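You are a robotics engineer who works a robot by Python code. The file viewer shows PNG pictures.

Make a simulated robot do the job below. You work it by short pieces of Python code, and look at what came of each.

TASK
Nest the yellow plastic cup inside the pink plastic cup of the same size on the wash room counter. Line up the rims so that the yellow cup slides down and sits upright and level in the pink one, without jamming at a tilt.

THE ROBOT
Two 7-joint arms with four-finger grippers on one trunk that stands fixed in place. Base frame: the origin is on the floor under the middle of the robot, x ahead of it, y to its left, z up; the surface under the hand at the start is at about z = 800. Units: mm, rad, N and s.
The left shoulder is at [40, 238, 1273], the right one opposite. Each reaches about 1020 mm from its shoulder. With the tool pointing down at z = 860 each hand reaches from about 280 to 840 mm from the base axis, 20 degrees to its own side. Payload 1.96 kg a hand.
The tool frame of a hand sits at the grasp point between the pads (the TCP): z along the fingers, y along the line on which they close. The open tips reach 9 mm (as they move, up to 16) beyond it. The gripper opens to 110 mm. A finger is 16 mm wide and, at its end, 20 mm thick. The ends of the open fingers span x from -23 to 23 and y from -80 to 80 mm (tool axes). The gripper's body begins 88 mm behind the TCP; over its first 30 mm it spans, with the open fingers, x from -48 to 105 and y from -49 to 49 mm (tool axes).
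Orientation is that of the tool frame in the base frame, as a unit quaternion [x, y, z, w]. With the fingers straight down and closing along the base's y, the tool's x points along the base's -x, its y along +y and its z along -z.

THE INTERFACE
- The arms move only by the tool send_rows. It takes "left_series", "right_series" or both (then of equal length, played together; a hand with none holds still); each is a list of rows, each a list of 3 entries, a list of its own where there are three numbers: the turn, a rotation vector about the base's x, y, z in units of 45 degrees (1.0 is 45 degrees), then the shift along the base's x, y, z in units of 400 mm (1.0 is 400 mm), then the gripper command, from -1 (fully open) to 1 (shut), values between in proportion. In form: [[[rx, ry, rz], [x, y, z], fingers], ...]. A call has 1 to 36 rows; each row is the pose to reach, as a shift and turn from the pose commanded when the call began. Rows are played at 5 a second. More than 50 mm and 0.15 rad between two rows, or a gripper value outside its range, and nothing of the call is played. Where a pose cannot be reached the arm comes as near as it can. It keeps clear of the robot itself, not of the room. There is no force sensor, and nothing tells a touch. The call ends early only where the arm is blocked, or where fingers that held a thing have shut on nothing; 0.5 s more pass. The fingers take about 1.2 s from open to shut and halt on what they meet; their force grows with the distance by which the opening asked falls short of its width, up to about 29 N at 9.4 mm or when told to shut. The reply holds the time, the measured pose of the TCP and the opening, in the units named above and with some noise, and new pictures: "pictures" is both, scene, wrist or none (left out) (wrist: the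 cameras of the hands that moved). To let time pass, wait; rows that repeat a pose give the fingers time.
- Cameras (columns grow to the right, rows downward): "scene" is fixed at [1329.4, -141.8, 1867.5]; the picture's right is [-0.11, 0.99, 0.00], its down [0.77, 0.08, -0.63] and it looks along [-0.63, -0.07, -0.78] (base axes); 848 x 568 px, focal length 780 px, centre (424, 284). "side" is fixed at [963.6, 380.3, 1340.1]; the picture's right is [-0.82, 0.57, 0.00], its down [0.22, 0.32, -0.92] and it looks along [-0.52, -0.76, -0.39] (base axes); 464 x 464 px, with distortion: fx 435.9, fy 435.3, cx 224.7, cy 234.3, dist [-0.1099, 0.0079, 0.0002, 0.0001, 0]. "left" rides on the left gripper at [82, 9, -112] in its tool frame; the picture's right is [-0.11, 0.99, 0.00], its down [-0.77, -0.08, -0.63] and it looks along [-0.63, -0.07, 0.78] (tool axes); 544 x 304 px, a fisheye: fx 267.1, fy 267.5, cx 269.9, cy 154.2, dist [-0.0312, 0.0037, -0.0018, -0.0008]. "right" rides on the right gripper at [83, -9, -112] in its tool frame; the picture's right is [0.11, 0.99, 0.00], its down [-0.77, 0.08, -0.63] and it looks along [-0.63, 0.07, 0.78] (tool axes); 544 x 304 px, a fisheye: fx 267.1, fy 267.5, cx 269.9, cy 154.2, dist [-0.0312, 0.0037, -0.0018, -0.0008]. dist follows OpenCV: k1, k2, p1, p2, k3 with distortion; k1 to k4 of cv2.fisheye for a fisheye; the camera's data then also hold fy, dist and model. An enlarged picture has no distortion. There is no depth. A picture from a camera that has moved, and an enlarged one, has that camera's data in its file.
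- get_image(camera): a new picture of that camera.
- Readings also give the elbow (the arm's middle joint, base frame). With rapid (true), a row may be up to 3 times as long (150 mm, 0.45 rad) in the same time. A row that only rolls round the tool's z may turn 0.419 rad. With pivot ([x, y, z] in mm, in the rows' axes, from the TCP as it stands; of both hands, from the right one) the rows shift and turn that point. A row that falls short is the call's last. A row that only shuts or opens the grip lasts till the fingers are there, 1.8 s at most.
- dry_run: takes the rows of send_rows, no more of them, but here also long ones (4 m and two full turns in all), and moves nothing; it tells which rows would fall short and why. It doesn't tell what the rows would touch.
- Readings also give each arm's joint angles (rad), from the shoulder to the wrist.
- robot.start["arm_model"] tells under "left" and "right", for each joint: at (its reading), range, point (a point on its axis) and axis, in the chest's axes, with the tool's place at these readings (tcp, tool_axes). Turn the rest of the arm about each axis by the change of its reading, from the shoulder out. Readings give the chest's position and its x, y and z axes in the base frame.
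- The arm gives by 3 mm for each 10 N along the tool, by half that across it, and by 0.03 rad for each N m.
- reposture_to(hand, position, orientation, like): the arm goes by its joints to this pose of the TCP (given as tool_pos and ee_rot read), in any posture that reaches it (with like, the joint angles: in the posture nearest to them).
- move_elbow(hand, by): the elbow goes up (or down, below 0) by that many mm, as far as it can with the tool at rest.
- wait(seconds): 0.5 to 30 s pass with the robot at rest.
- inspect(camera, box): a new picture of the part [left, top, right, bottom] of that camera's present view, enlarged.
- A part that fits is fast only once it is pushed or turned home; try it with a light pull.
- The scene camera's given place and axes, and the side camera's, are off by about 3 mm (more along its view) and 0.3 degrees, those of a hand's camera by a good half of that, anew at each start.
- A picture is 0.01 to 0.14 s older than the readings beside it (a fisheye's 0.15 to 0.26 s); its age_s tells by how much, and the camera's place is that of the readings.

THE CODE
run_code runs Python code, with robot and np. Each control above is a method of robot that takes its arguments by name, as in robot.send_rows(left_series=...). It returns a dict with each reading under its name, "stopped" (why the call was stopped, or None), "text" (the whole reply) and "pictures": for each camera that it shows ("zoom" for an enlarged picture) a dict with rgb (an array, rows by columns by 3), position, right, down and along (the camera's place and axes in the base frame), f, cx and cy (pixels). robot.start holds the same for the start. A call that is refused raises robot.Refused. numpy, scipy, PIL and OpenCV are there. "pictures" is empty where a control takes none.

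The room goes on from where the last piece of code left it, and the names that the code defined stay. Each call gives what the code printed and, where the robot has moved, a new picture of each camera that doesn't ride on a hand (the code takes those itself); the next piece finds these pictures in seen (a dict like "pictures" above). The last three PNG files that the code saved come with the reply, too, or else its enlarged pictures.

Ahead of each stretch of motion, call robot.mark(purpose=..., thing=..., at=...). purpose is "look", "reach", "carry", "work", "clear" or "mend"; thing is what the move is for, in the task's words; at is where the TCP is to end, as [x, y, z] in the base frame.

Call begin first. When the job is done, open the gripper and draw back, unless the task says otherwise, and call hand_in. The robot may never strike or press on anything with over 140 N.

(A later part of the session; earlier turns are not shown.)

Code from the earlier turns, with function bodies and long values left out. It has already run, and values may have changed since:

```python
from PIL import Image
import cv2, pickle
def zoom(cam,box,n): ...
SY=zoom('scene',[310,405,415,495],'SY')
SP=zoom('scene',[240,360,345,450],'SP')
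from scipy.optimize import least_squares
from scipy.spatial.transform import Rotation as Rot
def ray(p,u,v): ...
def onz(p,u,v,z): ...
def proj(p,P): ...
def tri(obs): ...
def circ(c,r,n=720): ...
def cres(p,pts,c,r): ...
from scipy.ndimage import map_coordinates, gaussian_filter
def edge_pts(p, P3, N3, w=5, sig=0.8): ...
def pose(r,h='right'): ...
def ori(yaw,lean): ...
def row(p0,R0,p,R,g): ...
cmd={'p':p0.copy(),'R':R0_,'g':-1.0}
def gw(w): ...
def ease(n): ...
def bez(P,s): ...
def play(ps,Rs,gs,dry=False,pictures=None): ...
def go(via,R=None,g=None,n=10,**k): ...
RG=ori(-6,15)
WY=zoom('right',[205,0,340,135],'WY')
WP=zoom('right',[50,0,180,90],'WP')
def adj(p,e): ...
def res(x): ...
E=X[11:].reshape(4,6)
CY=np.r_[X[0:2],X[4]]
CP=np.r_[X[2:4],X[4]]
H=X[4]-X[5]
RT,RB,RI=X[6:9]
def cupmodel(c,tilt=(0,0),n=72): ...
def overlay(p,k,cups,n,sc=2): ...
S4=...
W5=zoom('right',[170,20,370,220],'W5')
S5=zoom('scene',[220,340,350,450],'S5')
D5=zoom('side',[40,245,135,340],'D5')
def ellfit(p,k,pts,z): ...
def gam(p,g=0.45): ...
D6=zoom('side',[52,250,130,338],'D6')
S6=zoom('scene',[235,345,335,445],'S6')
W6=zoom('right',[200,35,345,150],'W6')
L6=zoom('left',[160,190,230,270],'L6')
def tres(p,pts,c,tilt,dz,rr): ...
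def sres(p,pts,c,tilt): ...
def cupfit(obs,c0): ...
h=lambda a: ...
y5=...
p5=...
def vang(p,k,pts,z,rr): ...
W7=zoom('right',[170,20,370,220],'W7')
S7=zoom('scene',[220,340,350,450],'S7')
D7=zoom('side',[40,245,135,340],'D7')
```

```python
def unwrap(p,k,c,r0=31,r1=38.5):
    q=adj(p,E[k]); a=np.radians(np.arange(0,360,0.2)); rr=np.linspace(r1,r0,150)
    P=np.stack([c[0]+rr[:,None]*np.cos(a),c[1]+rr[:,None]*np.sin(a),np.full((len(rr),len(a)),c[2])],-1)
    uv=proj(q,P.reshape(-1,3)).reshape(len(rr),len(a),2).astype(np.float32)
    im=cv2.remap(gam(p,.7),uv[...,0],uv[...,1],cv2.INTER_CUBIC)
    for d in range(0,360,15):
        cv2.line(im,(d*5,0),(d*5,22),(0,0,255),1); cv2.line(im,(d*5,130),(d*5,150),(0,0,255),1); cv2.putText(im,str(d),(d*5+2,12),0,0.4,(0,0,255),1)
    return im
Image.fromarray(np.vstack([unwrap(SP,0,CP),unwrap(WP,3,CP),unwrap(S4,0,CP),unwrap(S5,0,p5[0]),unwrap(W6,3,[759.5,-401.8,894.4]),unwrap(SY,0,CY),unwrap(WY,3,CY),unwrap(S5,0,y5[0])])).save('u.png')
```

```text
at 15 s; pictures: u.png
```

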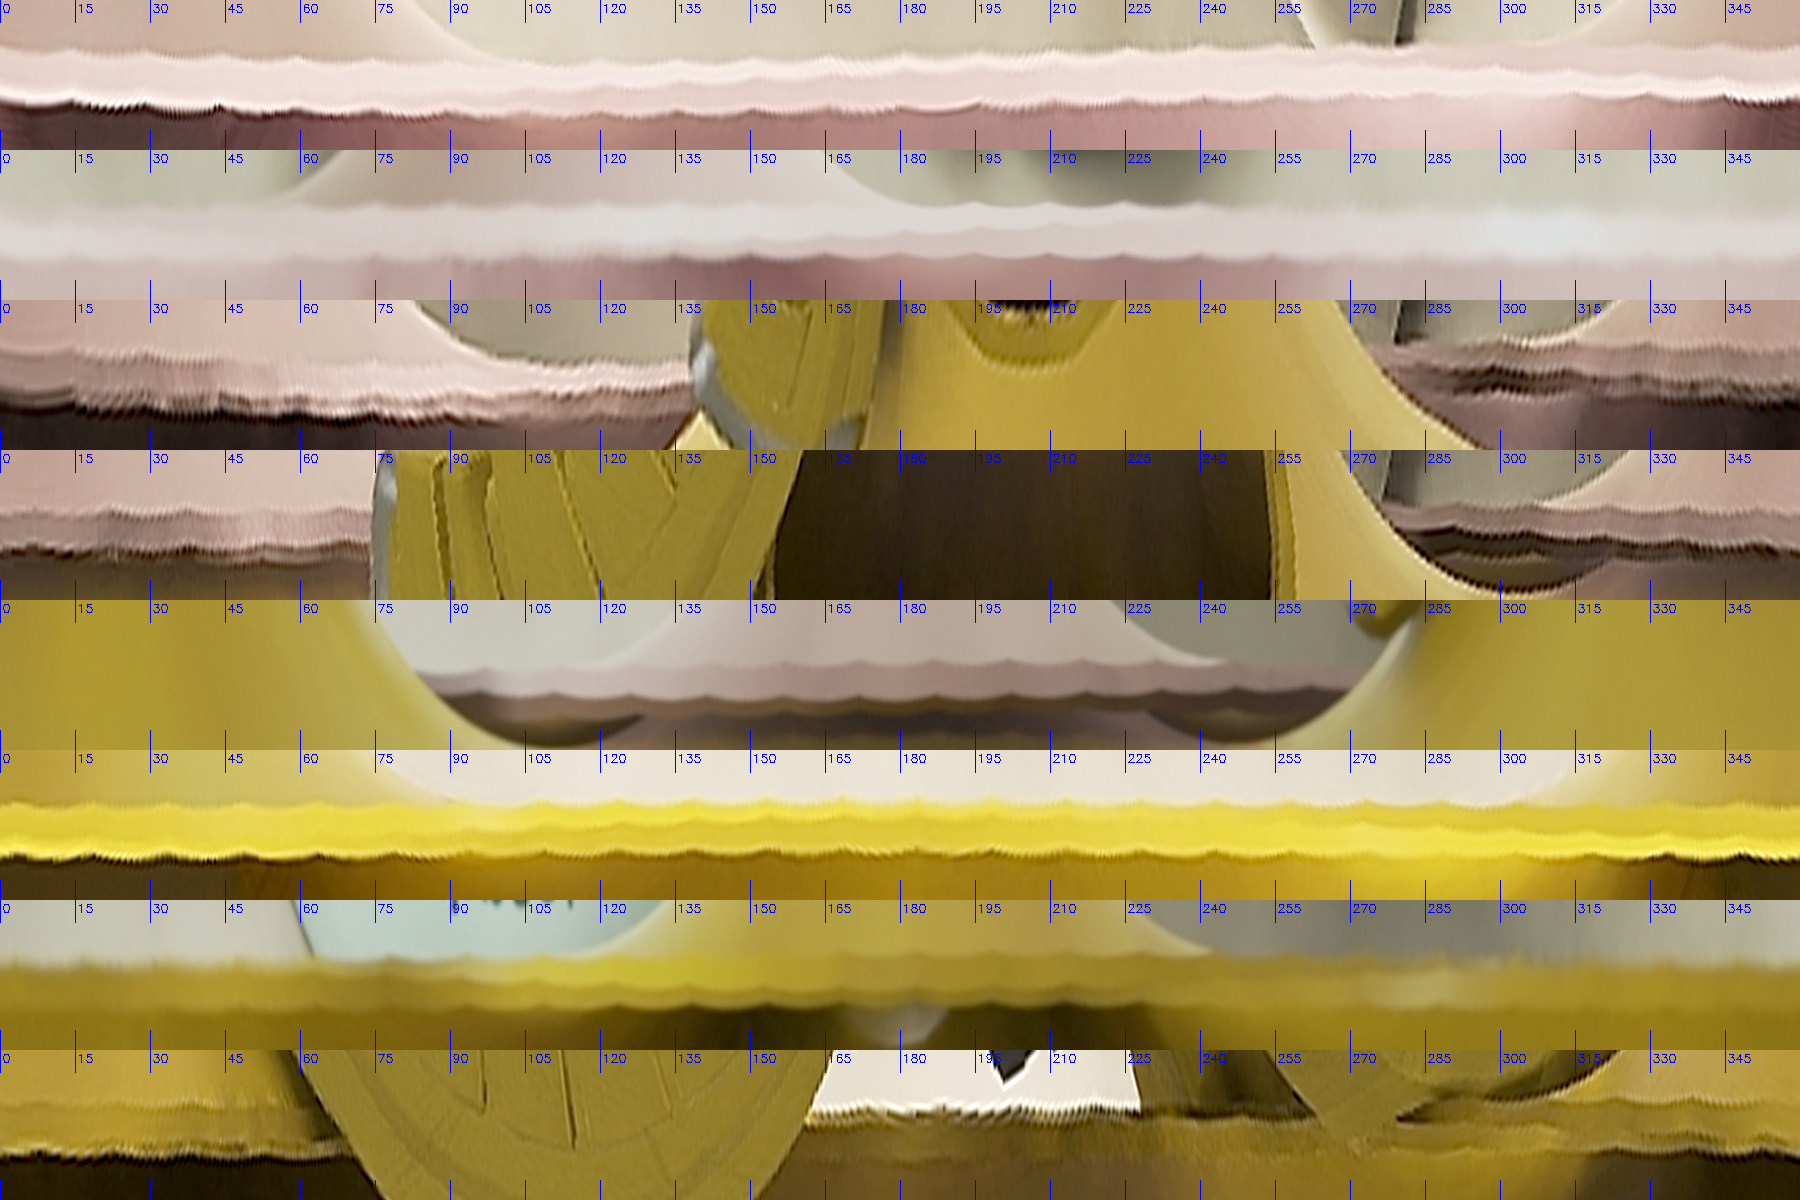

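```python
def wall(p,k,c,tilt,a0,a1,d0,d1,inner=False):
    q=adj(p,E[k]); a=np.radians(np.arange(a0,a1,0.25)); d=np.arange(d0,d1,0.2)
    rr=(RI if inner else RT)-0.15-d*(RT-RB)/H
    P=np.stack([rr[:,None]*np.cos(a),rr[:,None]*np.sin(a),-d[:,None]+0*a],-1).reshape(-1,3)
    P=np.array(c)+Rot.from_rotvec(np.radians([tilt[0],tilt[1],0])).apply(P)
    uv=proj(q,P).reshape(len(d),len(a),2).astype(np.float32)
    g=np.log(cv2.remap(p['rgb'].astype(np.float32).sum(2),uv[...,0],uv[...,1],cv2.INTER_CUBIC).clip(5))
    return gaussian_filter(g,(2.5,1))-gaussian_filter(g,(8,8))
def show(g,a0,sc=9000):
    im=np.repeat((128+sc*g).clip(0,255).astype(np.uint8)[...,None],3,2).copy()
    for j in range(0,g.shape[1],60): cv2.line(im,(j,0),(j,12),(255,0,0),1); cv2.putText(im,str(a0+j//4),(j+2,12),0,0.4,(255,0,0),1)
    return im
pw=[wall(SP,0,CP,(0,0),-40,90,2,92),wall(S4,0,CP,(0,0),-40,90,2,92),wall(S6,0,*p5,-40,90,2,92)]
yw=[wall(SY,0,CY,(0,0),-40,90,2,92),wall(S4,0,CP+[0,-.8,103.5],(0,0),-40,90,2,92),wall(S6,0,*y5,-40,90,2,92)]
Image.fromarray(np.vstack([np.hstack([show(g,-40) for g in pw]),np.hstack([show(g,-40) for g in yw])])).save('t.png')
```

```text
at 15 s; pictures: t.png
```

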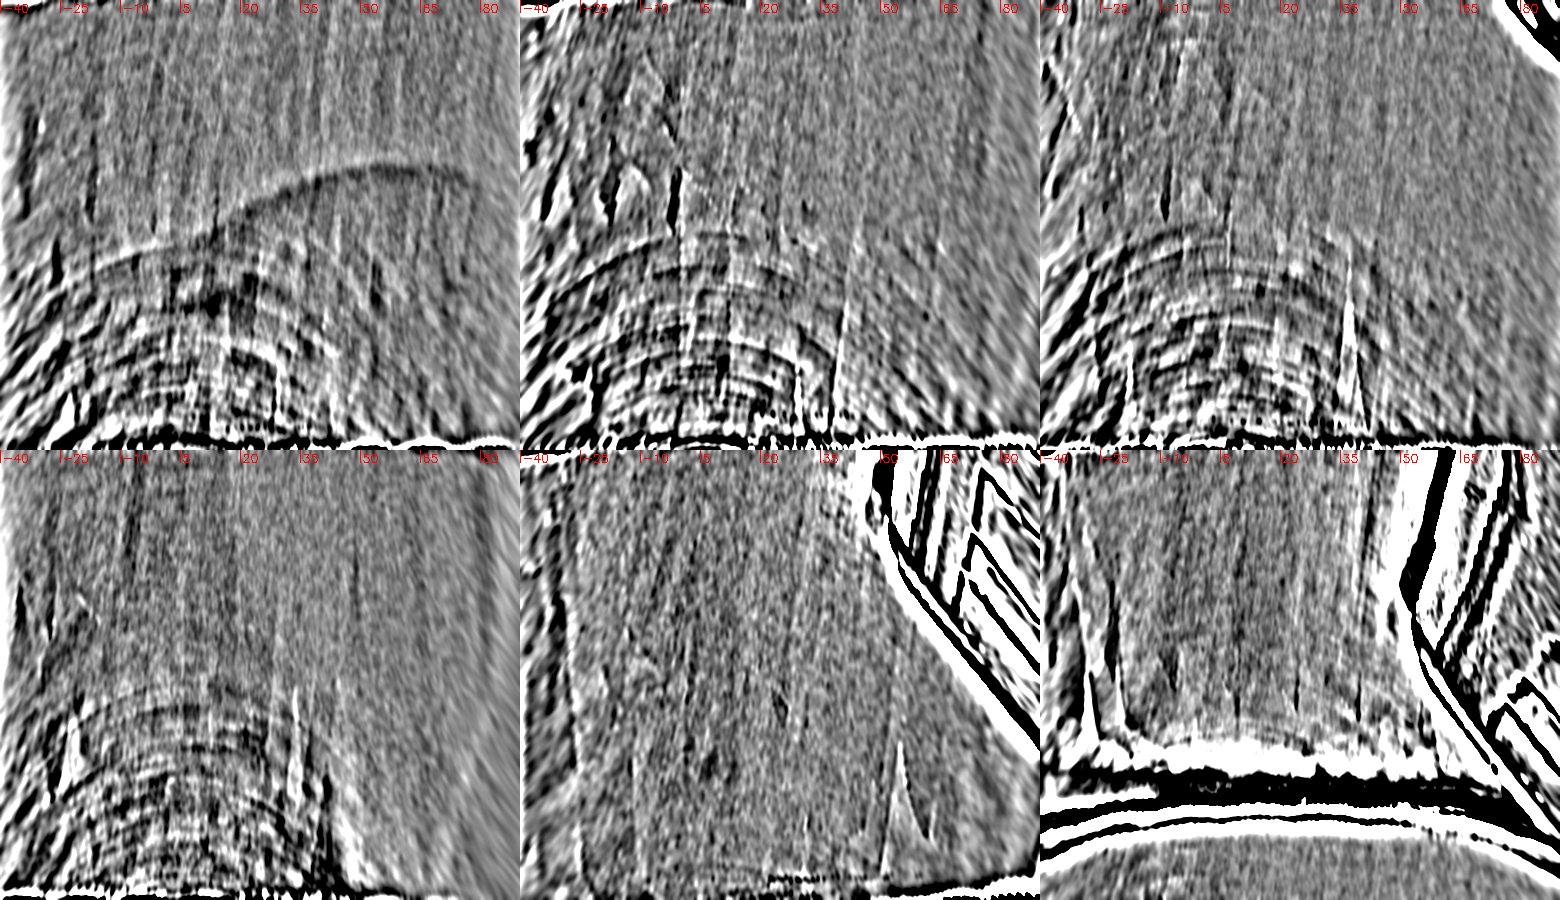

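```python
Da=zoom('side',[52,250,130,338],'Da'); Wa=zoom('right',[200,35,345,150],'Wa')
r=robot.wait(seconds=4); print(r['right_tool_pos'],r['right_grip_width'])
Db=zoom('side',[52,250,130,338],'Db'); Wb=zoom('right',[200,35,345,150],'Wb')
Image.fromarray(np.hstack([Da['rgb'],Db['rgb']])).resize((1856,928),Image.LANCZOS).save('c.png')
Image.fromarray(np.hstack([Wa['rgb'],Wb['rgb']])).resize((1632,816),Image.LANCZOS).save('b.png')
```

```text
[760.6, -402.8, 943.5] 62.3
at 19 s; pictures: scene, side, Wb.png, c.png, b.png
```

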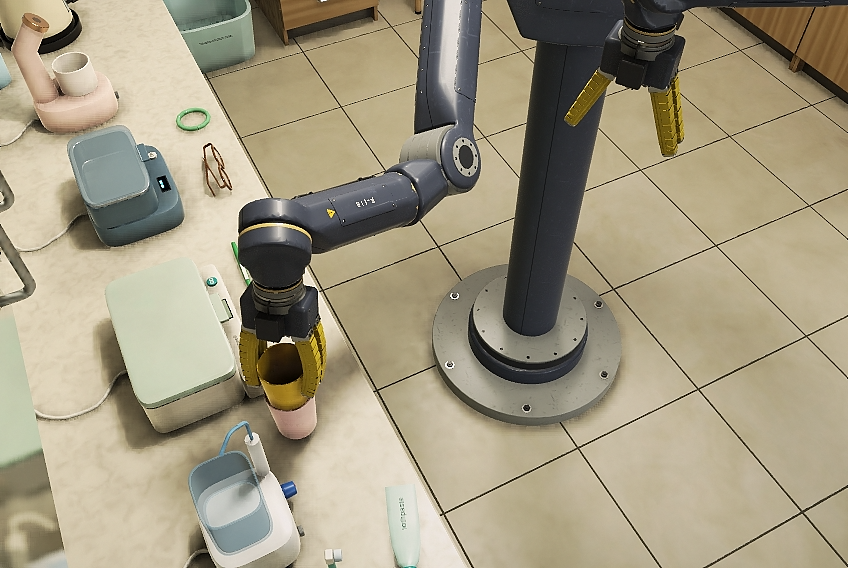

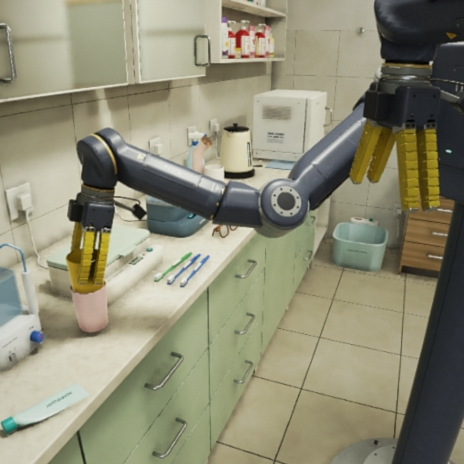

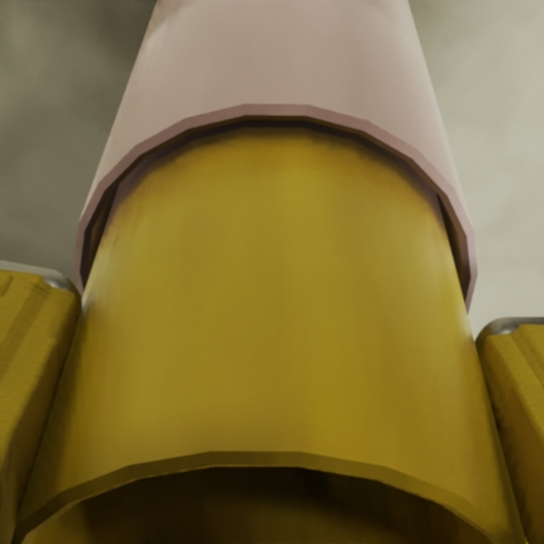

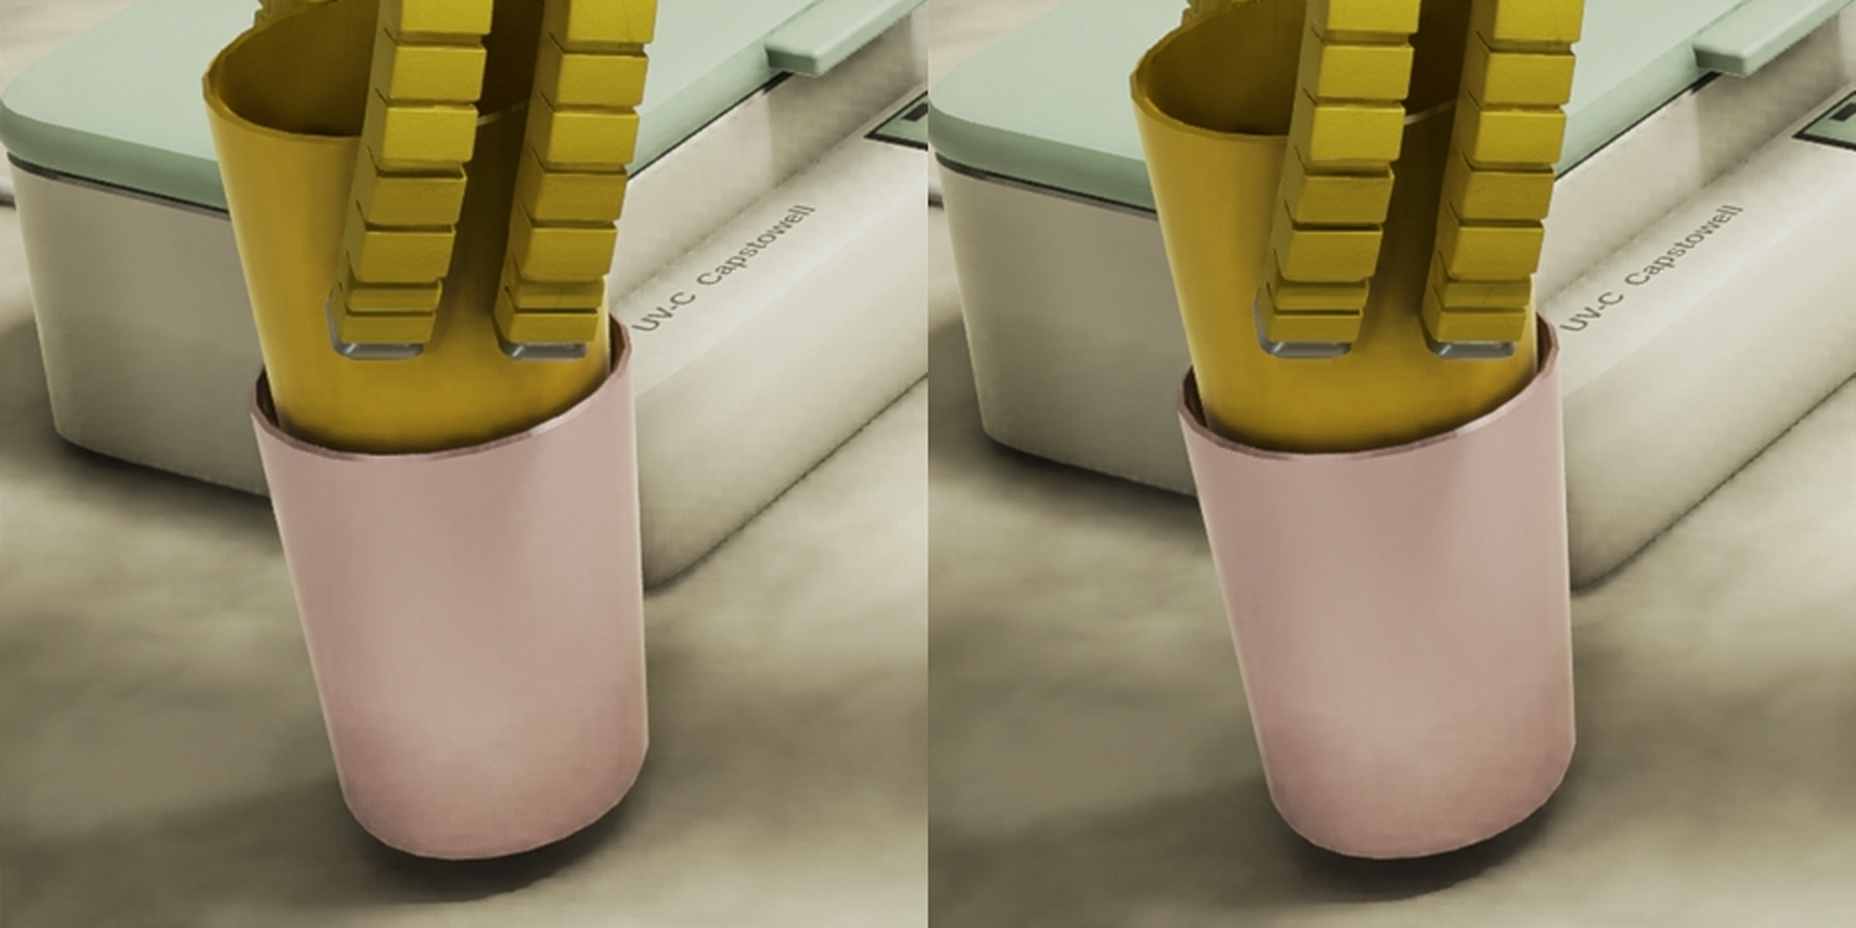

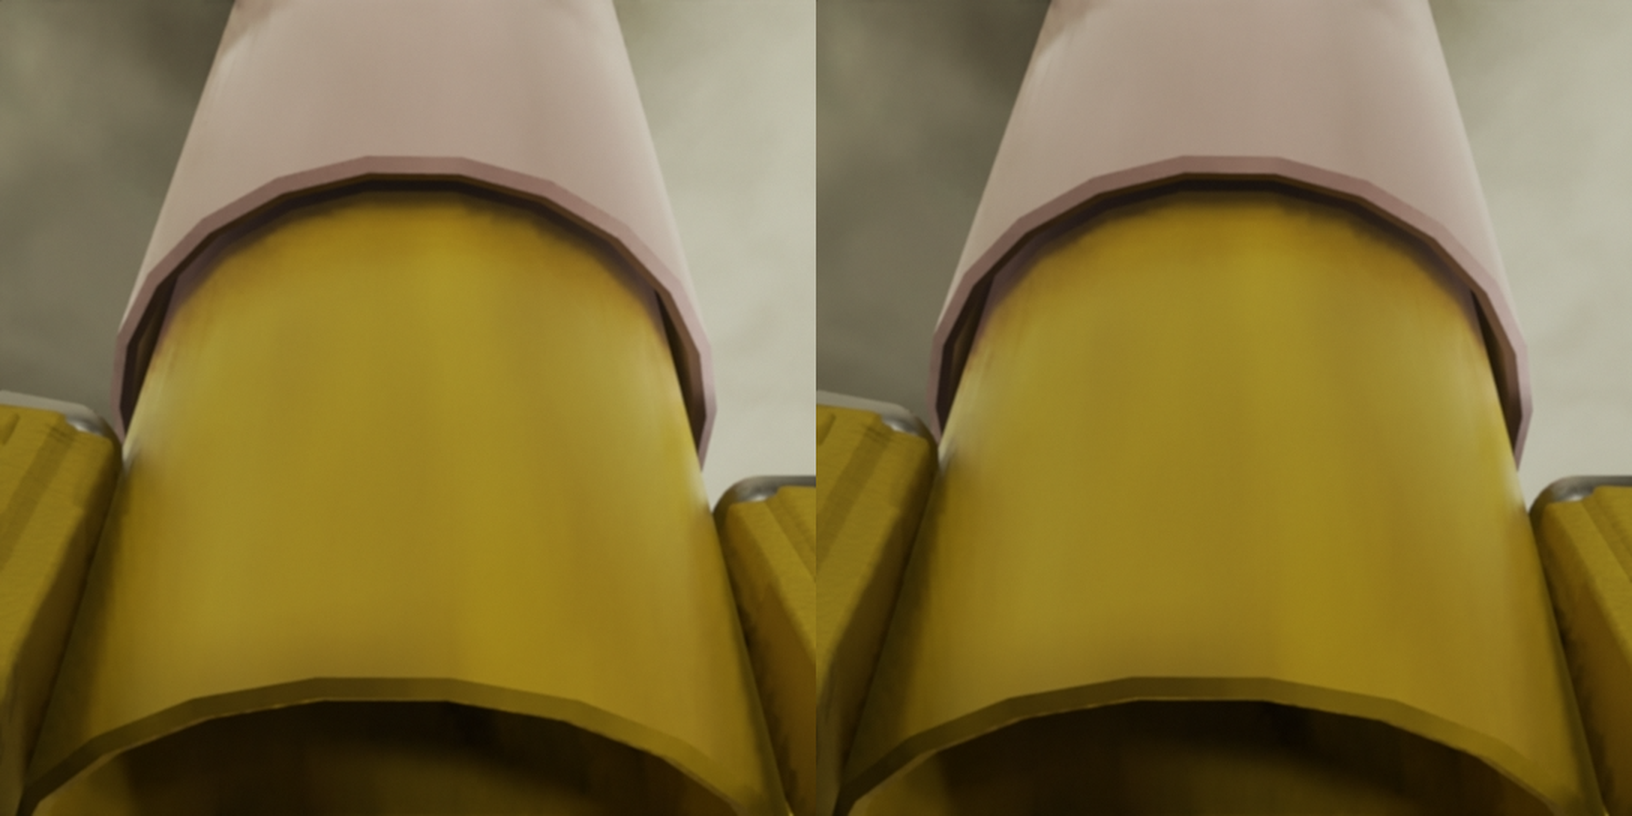

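```python
Wl=zoom('right',[195,85,255,165],'Wl'); Wr=zoom('right',[290,85,350,165],'Wr')
Image.fromarray(np.hstack([gam(Wl,.6),gam(Wr,.6)])).resize((1800,900),Image.LANCZOS).save('b.png')
S8=zoom('scene',[235,335,335,445],'S8')
Image.fromarray(gam(S8,.7)[:,150:718]).resize((1420,1420),Image.LANCZOS).save('S8.png')
pm,Rm=pose(r)
def intool(p,u,v,x,pm,Rm):
    q=adj(p,E[3]); o=Rm.inv().apply(q['position']-pm); d=Rm.inv().apply(ray(q,u,v)); return (o+d*(x-o[0])/d[0]).round(1)
for x in (9,15,21):
    print(x,intool(W7,296/2,480/2,x,pm,Rm),intool(W7,838/2,535/2,x,pm,Rm))
print('rim centre in tool',Rm.inv().apply(y5[0]+[0.5,.5,8.7]-pm))
```

```text
9 [  9.  -30.3  26.1] [ 9.  37.4 25.5]
15 [ 15.  -28.4  14.8] [15.  33.7 14.3]
21 [ 21.  -26.5   3.5] [21.  30.1  3. ]
rim centre in tool [ -7.52634082   1.2781444  -24.75605297]
at 19 s; pictures: Wr.png, b.png, S8.png
```

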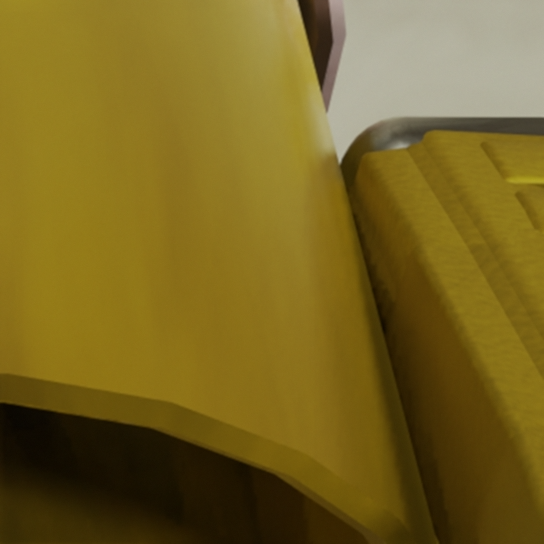

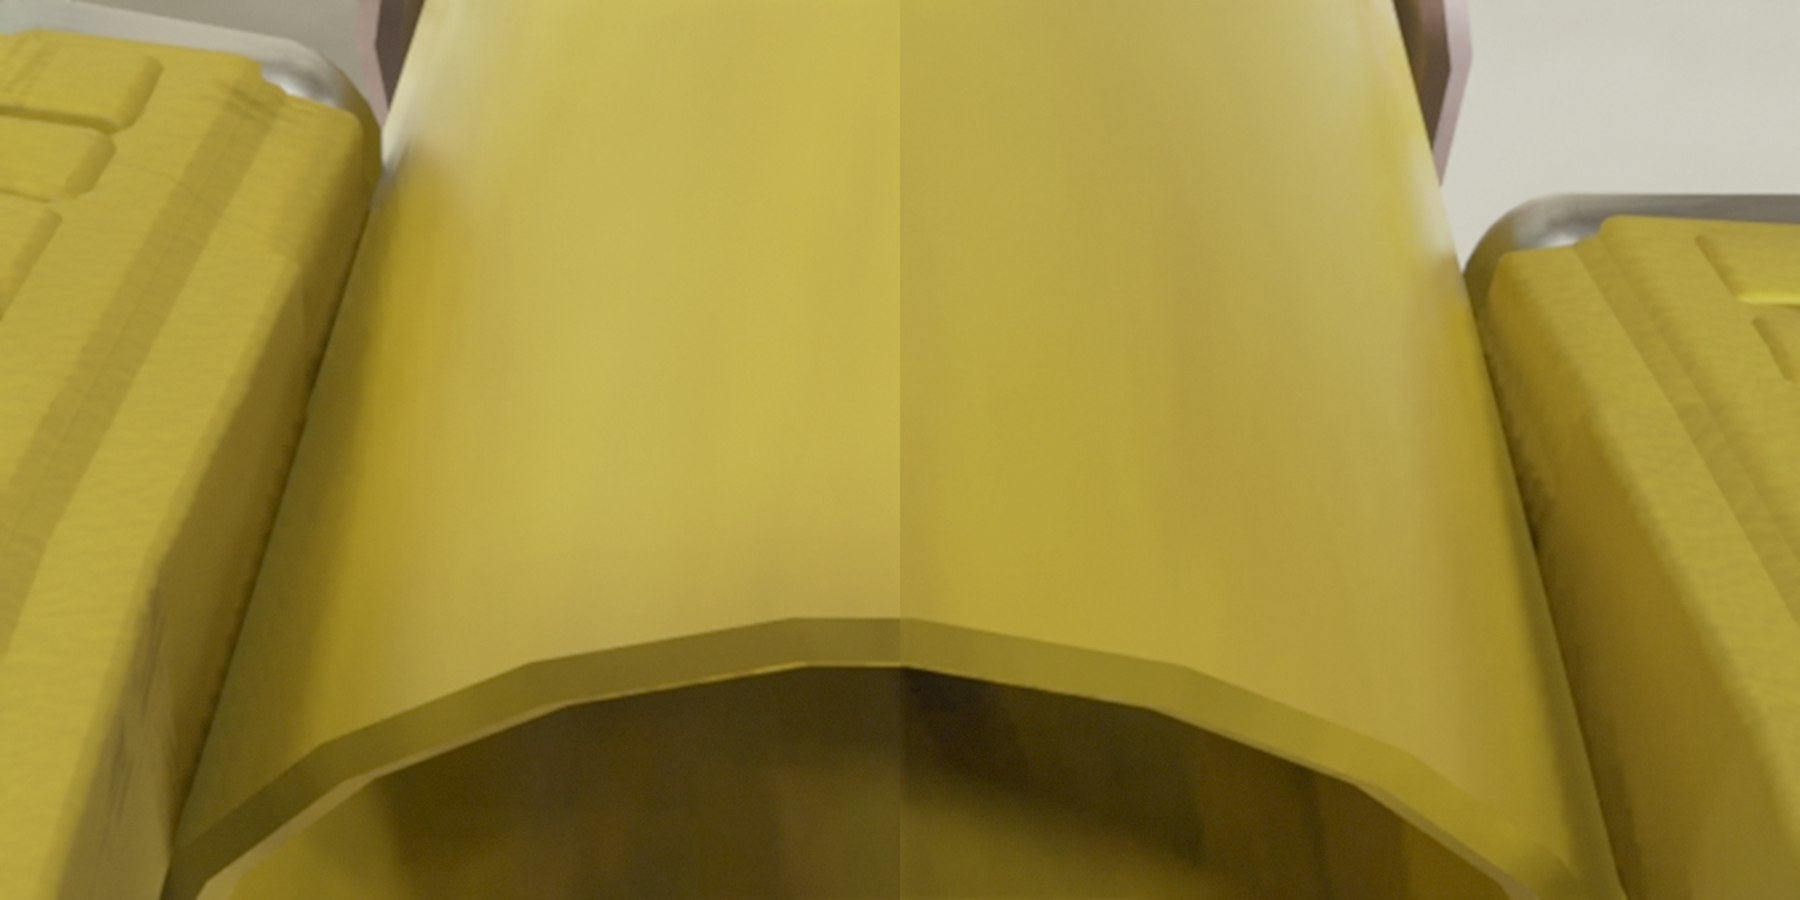

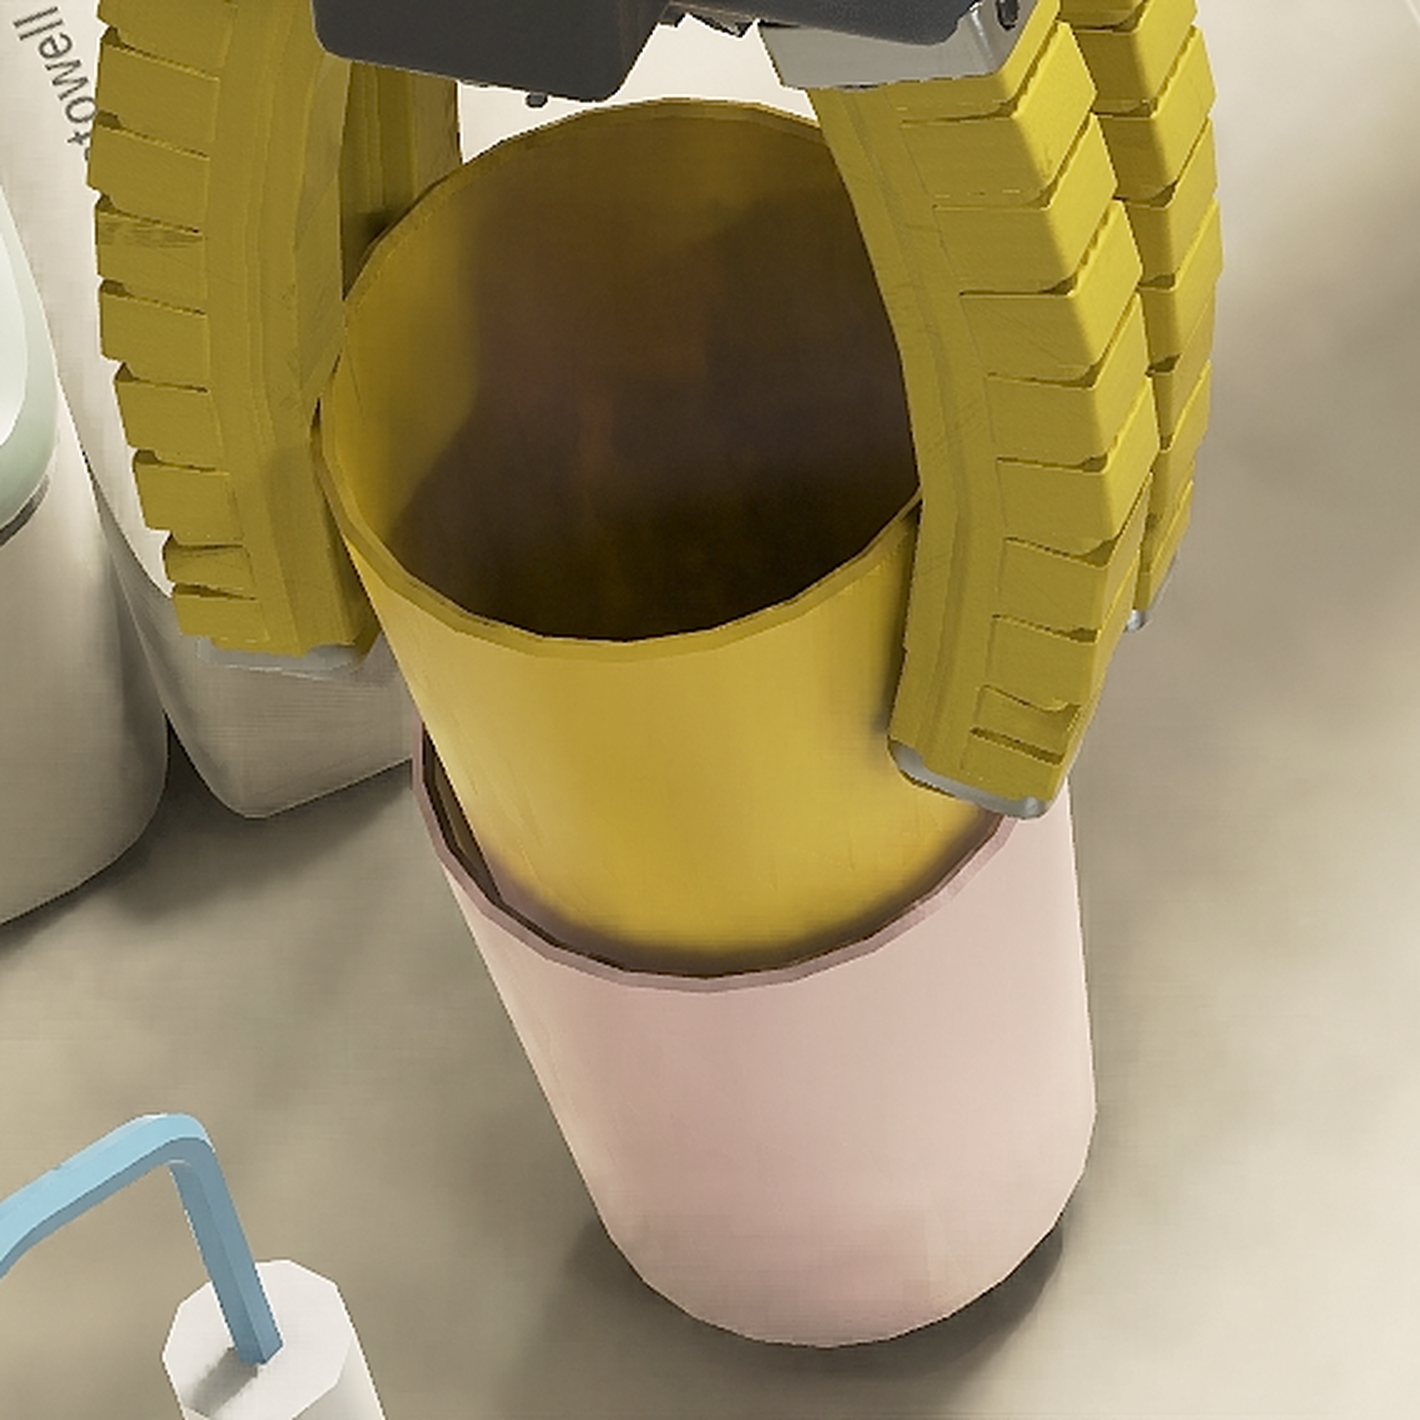

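```python
off=np.array([1.5,1.2,0]); AX=np.array([761.0,-402.0,0])+off
def tw(z,a):
    Rz=Rot.from_euler('z',a,degrees=True); return AX-Rz.apply(off)+[0,0,z],Rz*RG
seq=[(939,0),(934,0),(929,0),(925,-1.5),(923.5,-4.5),(923.5,-8),(923.5,-11),(923.5,-12)]
ps,Rs=zip(*[tw(*q) for q in seq]); gs=[gw(51)]*len(seq)
t=play(ps,Rs,gs,dry=True);print(t)
if 'every row' in t:
    robot.mark(purpose='work',thing='yellow plastic cup',at=[float(v) for v in ps[-1]])
    r=play(ps,Rs,gs)
    W9=zoom('right',[170,20,370,220],'W9')
    S9=zoom('scene',[220,340,350,450],'S9'); D9=zoom('side',[40,245,135,340],'D9')
    for p,k,n in ((W9,3,'W9'),(S9,0,'S9'),(D9,1,'D9')): overlay(p,k,[y5,p5],n)
```

```text
every row is in reach
stopped None pos [762.0, -404.0, 933.1] w 62.3 roterr [-0.17 -0.33  0.34] elbow [420.9, -212.2, 1055.5] [0.991, -0.108, 0.681, 1.185, 1.854, 2.08, 2.143]
at 20 s; pictures: scene, side, W9.png, S9.png, D9.png
```

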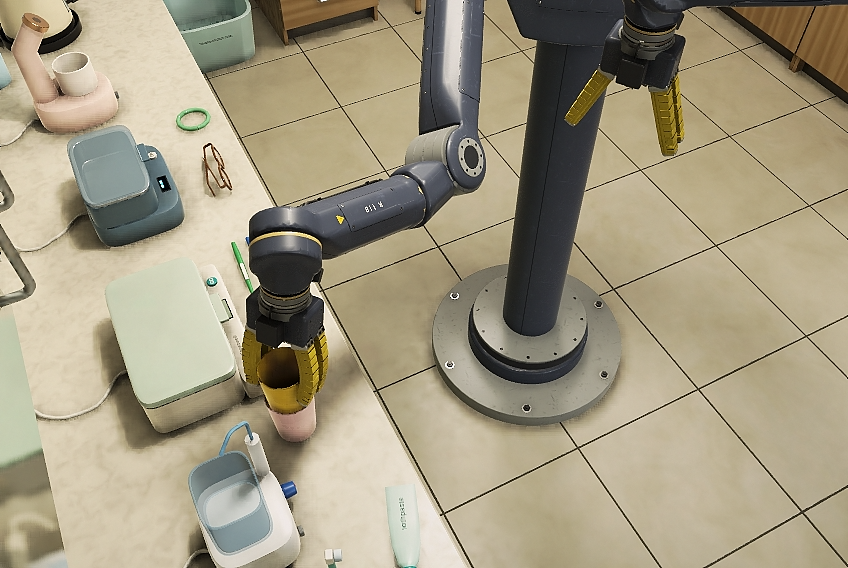

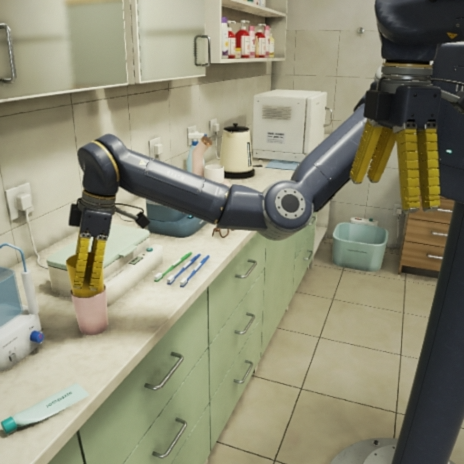

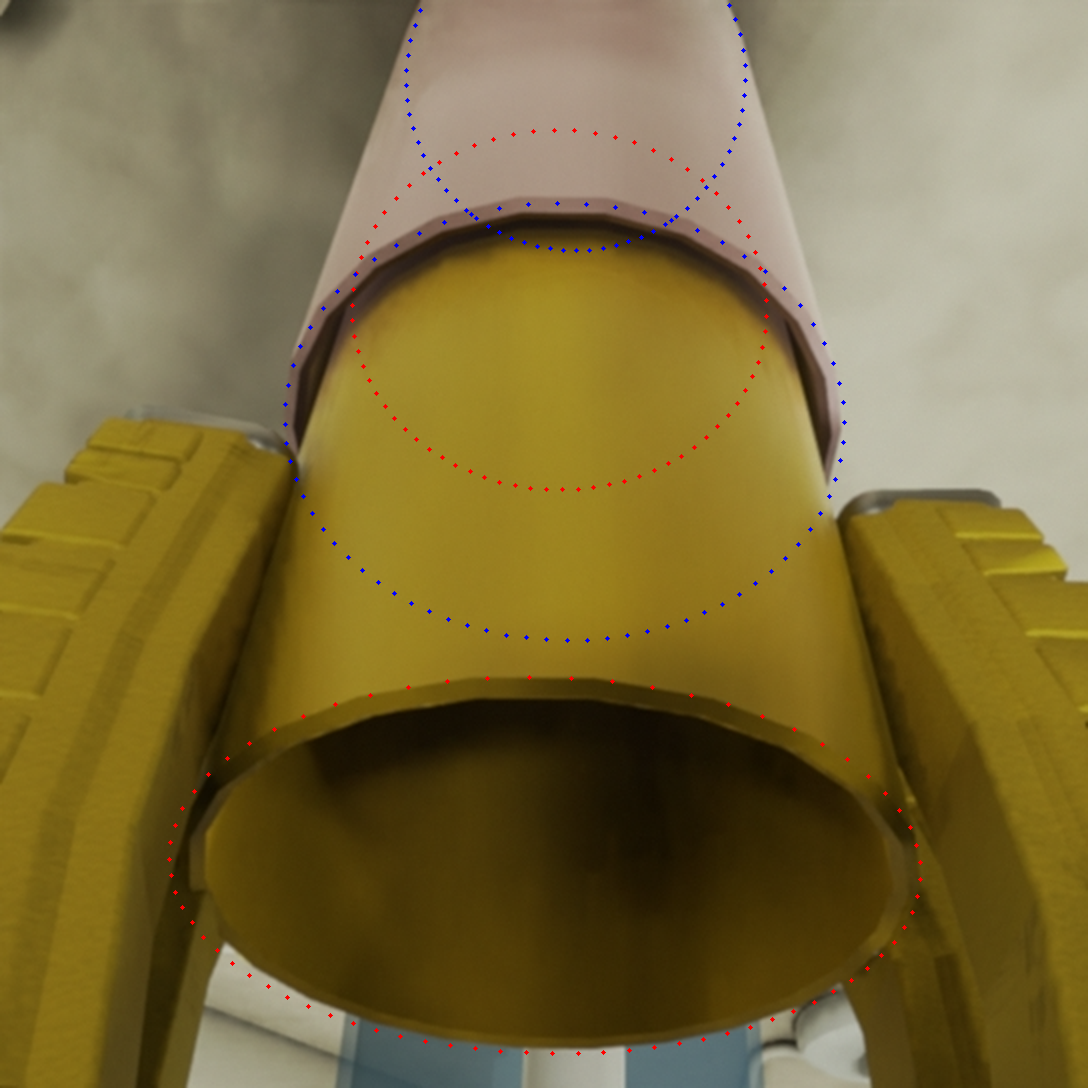

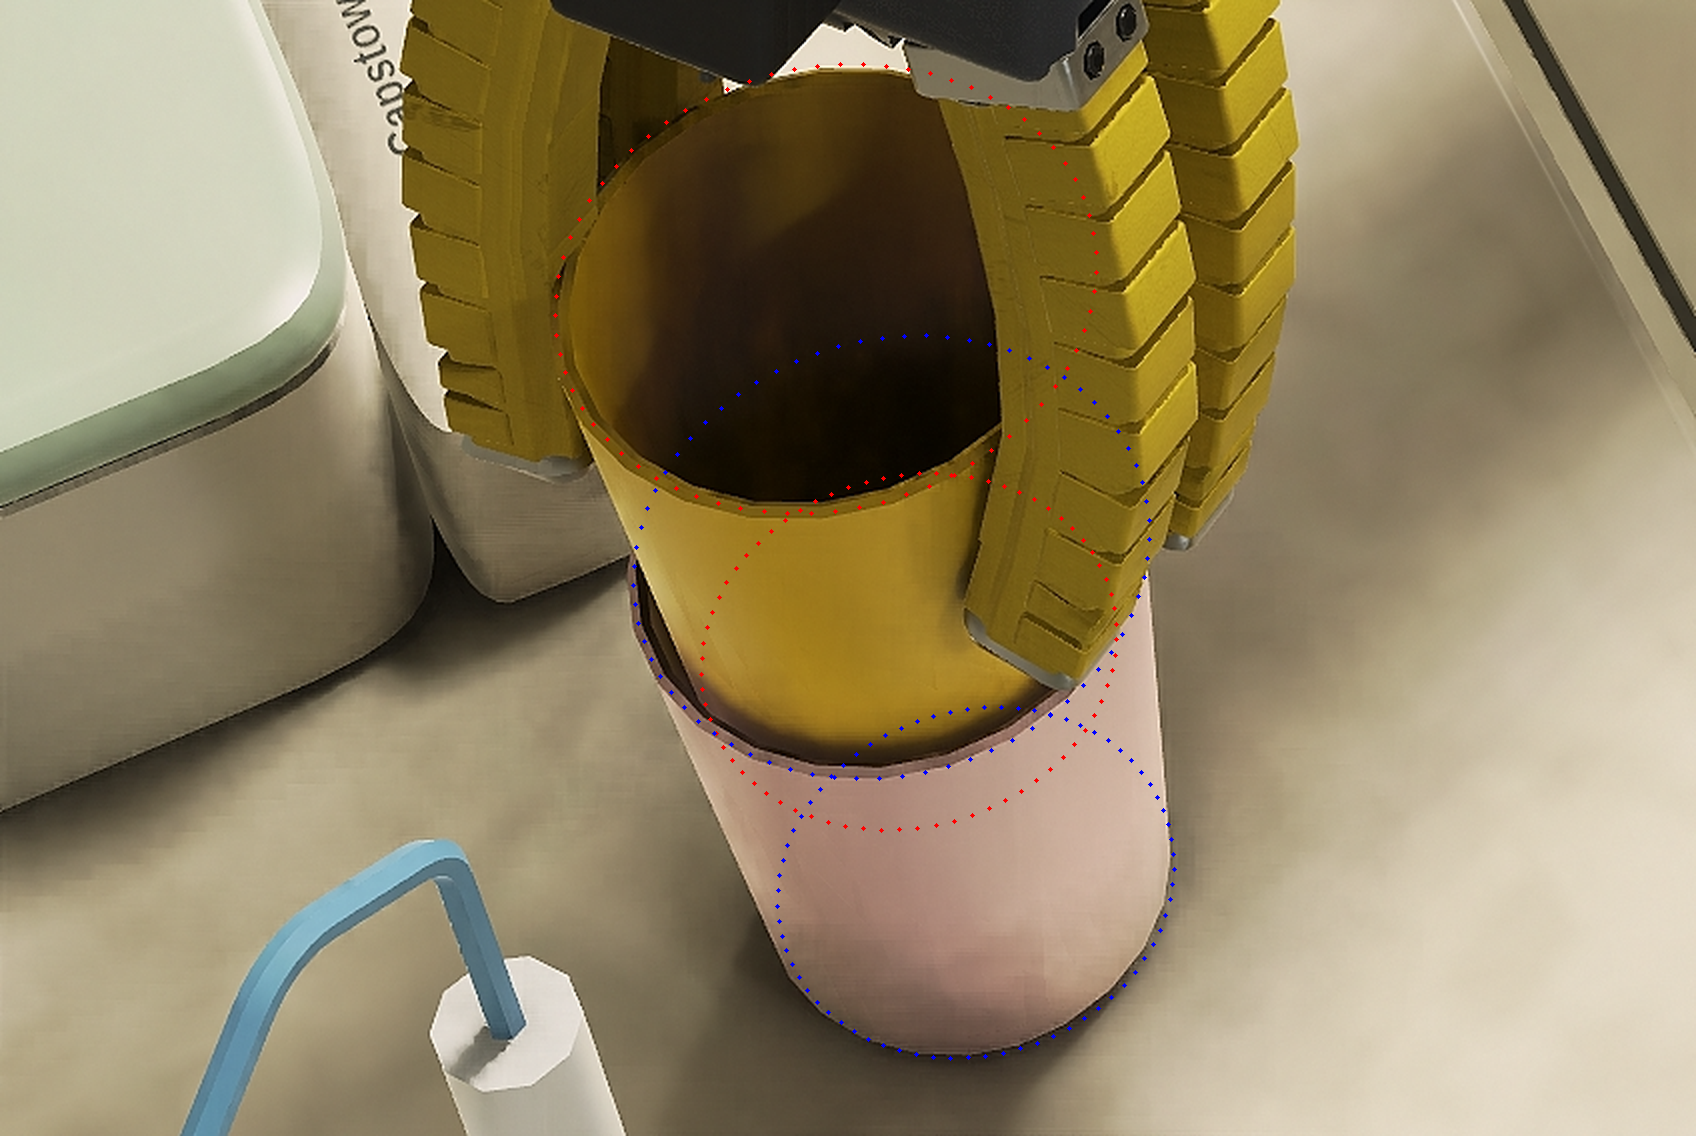

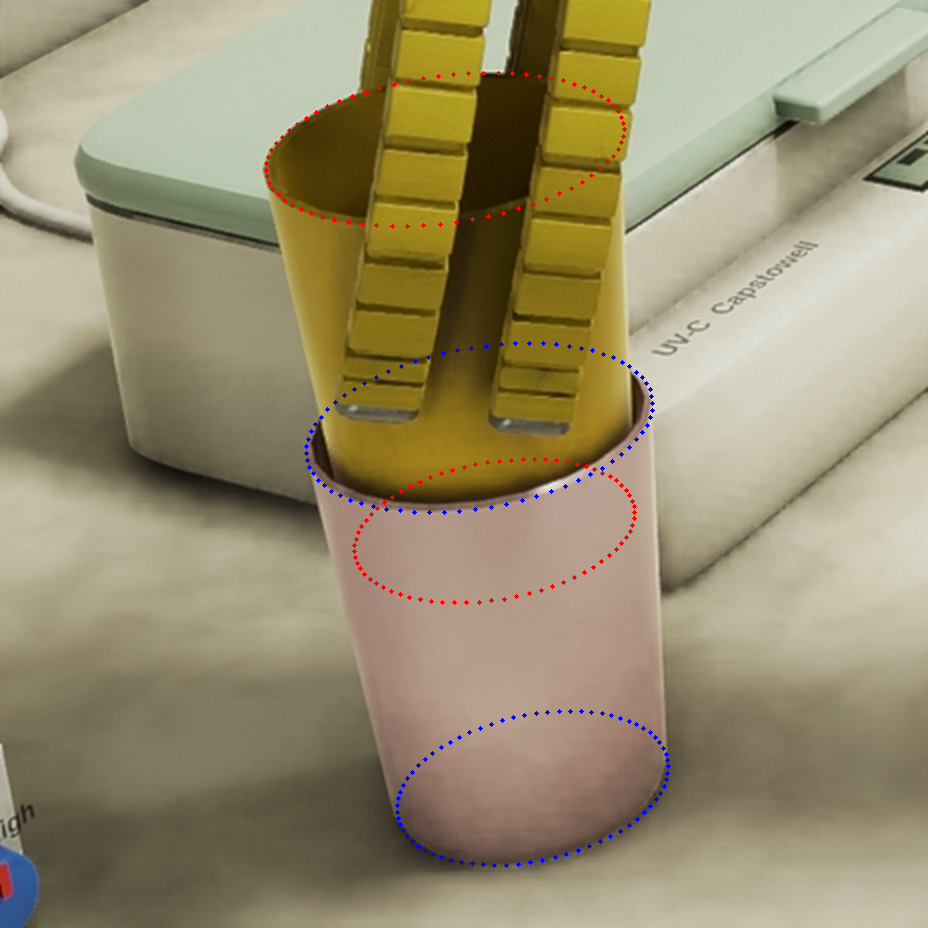

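```python
pc=cmd['p'].copy(); Rc=cmd['R']
a=np.array([pc[0]+0.3,pc[1]-0.6,928.]); b=np.array([pc[0]+0.6,pc[1]-1.2,932.])
END=np.array([700,-385,1075.])
s=ease(9)
ps=[a,b,b]+list(bez([b,b+[-8,3,85],END],s)); gs=[gw(51),gw(60),gw(96)]+list(gw(96+14*s)); gs=[max(-1.0,float(g)) for g in gs]
t=play(ps,[Rc]*len(ps),gs,dry=True);print(t)
if 'every row' in t:
    robot.mark(purpose='clear',thing='yellow plastic cup',at=[float(v) for v in END])
    r=play(ps,[Rc]*len(ps),gs)
    WA=zoom('right',[190,0,350,110],'WA')
    SA=zoom('scene',[235,342,335,445],'SA'); DA=zoom('side',[48,250,134,338],'DA')
    for p,k,n in ((WA,3,'WA'),(SA,0,'SA'),(DA,1,'DA')): overlay(p,k,[(p5[0]+[0,0,66],(0,0)),(p5[0],(0,0))],n)
```

```text
every row is in reach
stopped None pos [700.5, -385.8, 1075.9] w 108.9 roterr [ 0.24 -0.17  0.16] elbow [443.6, -150.7, 1113.5] [1.143, -0.248, 0.763, 1.525, 1.257, 2.559, 1.576]
at 24 s; pictures: scene, side, WA.png, SA.png, DA.png
```

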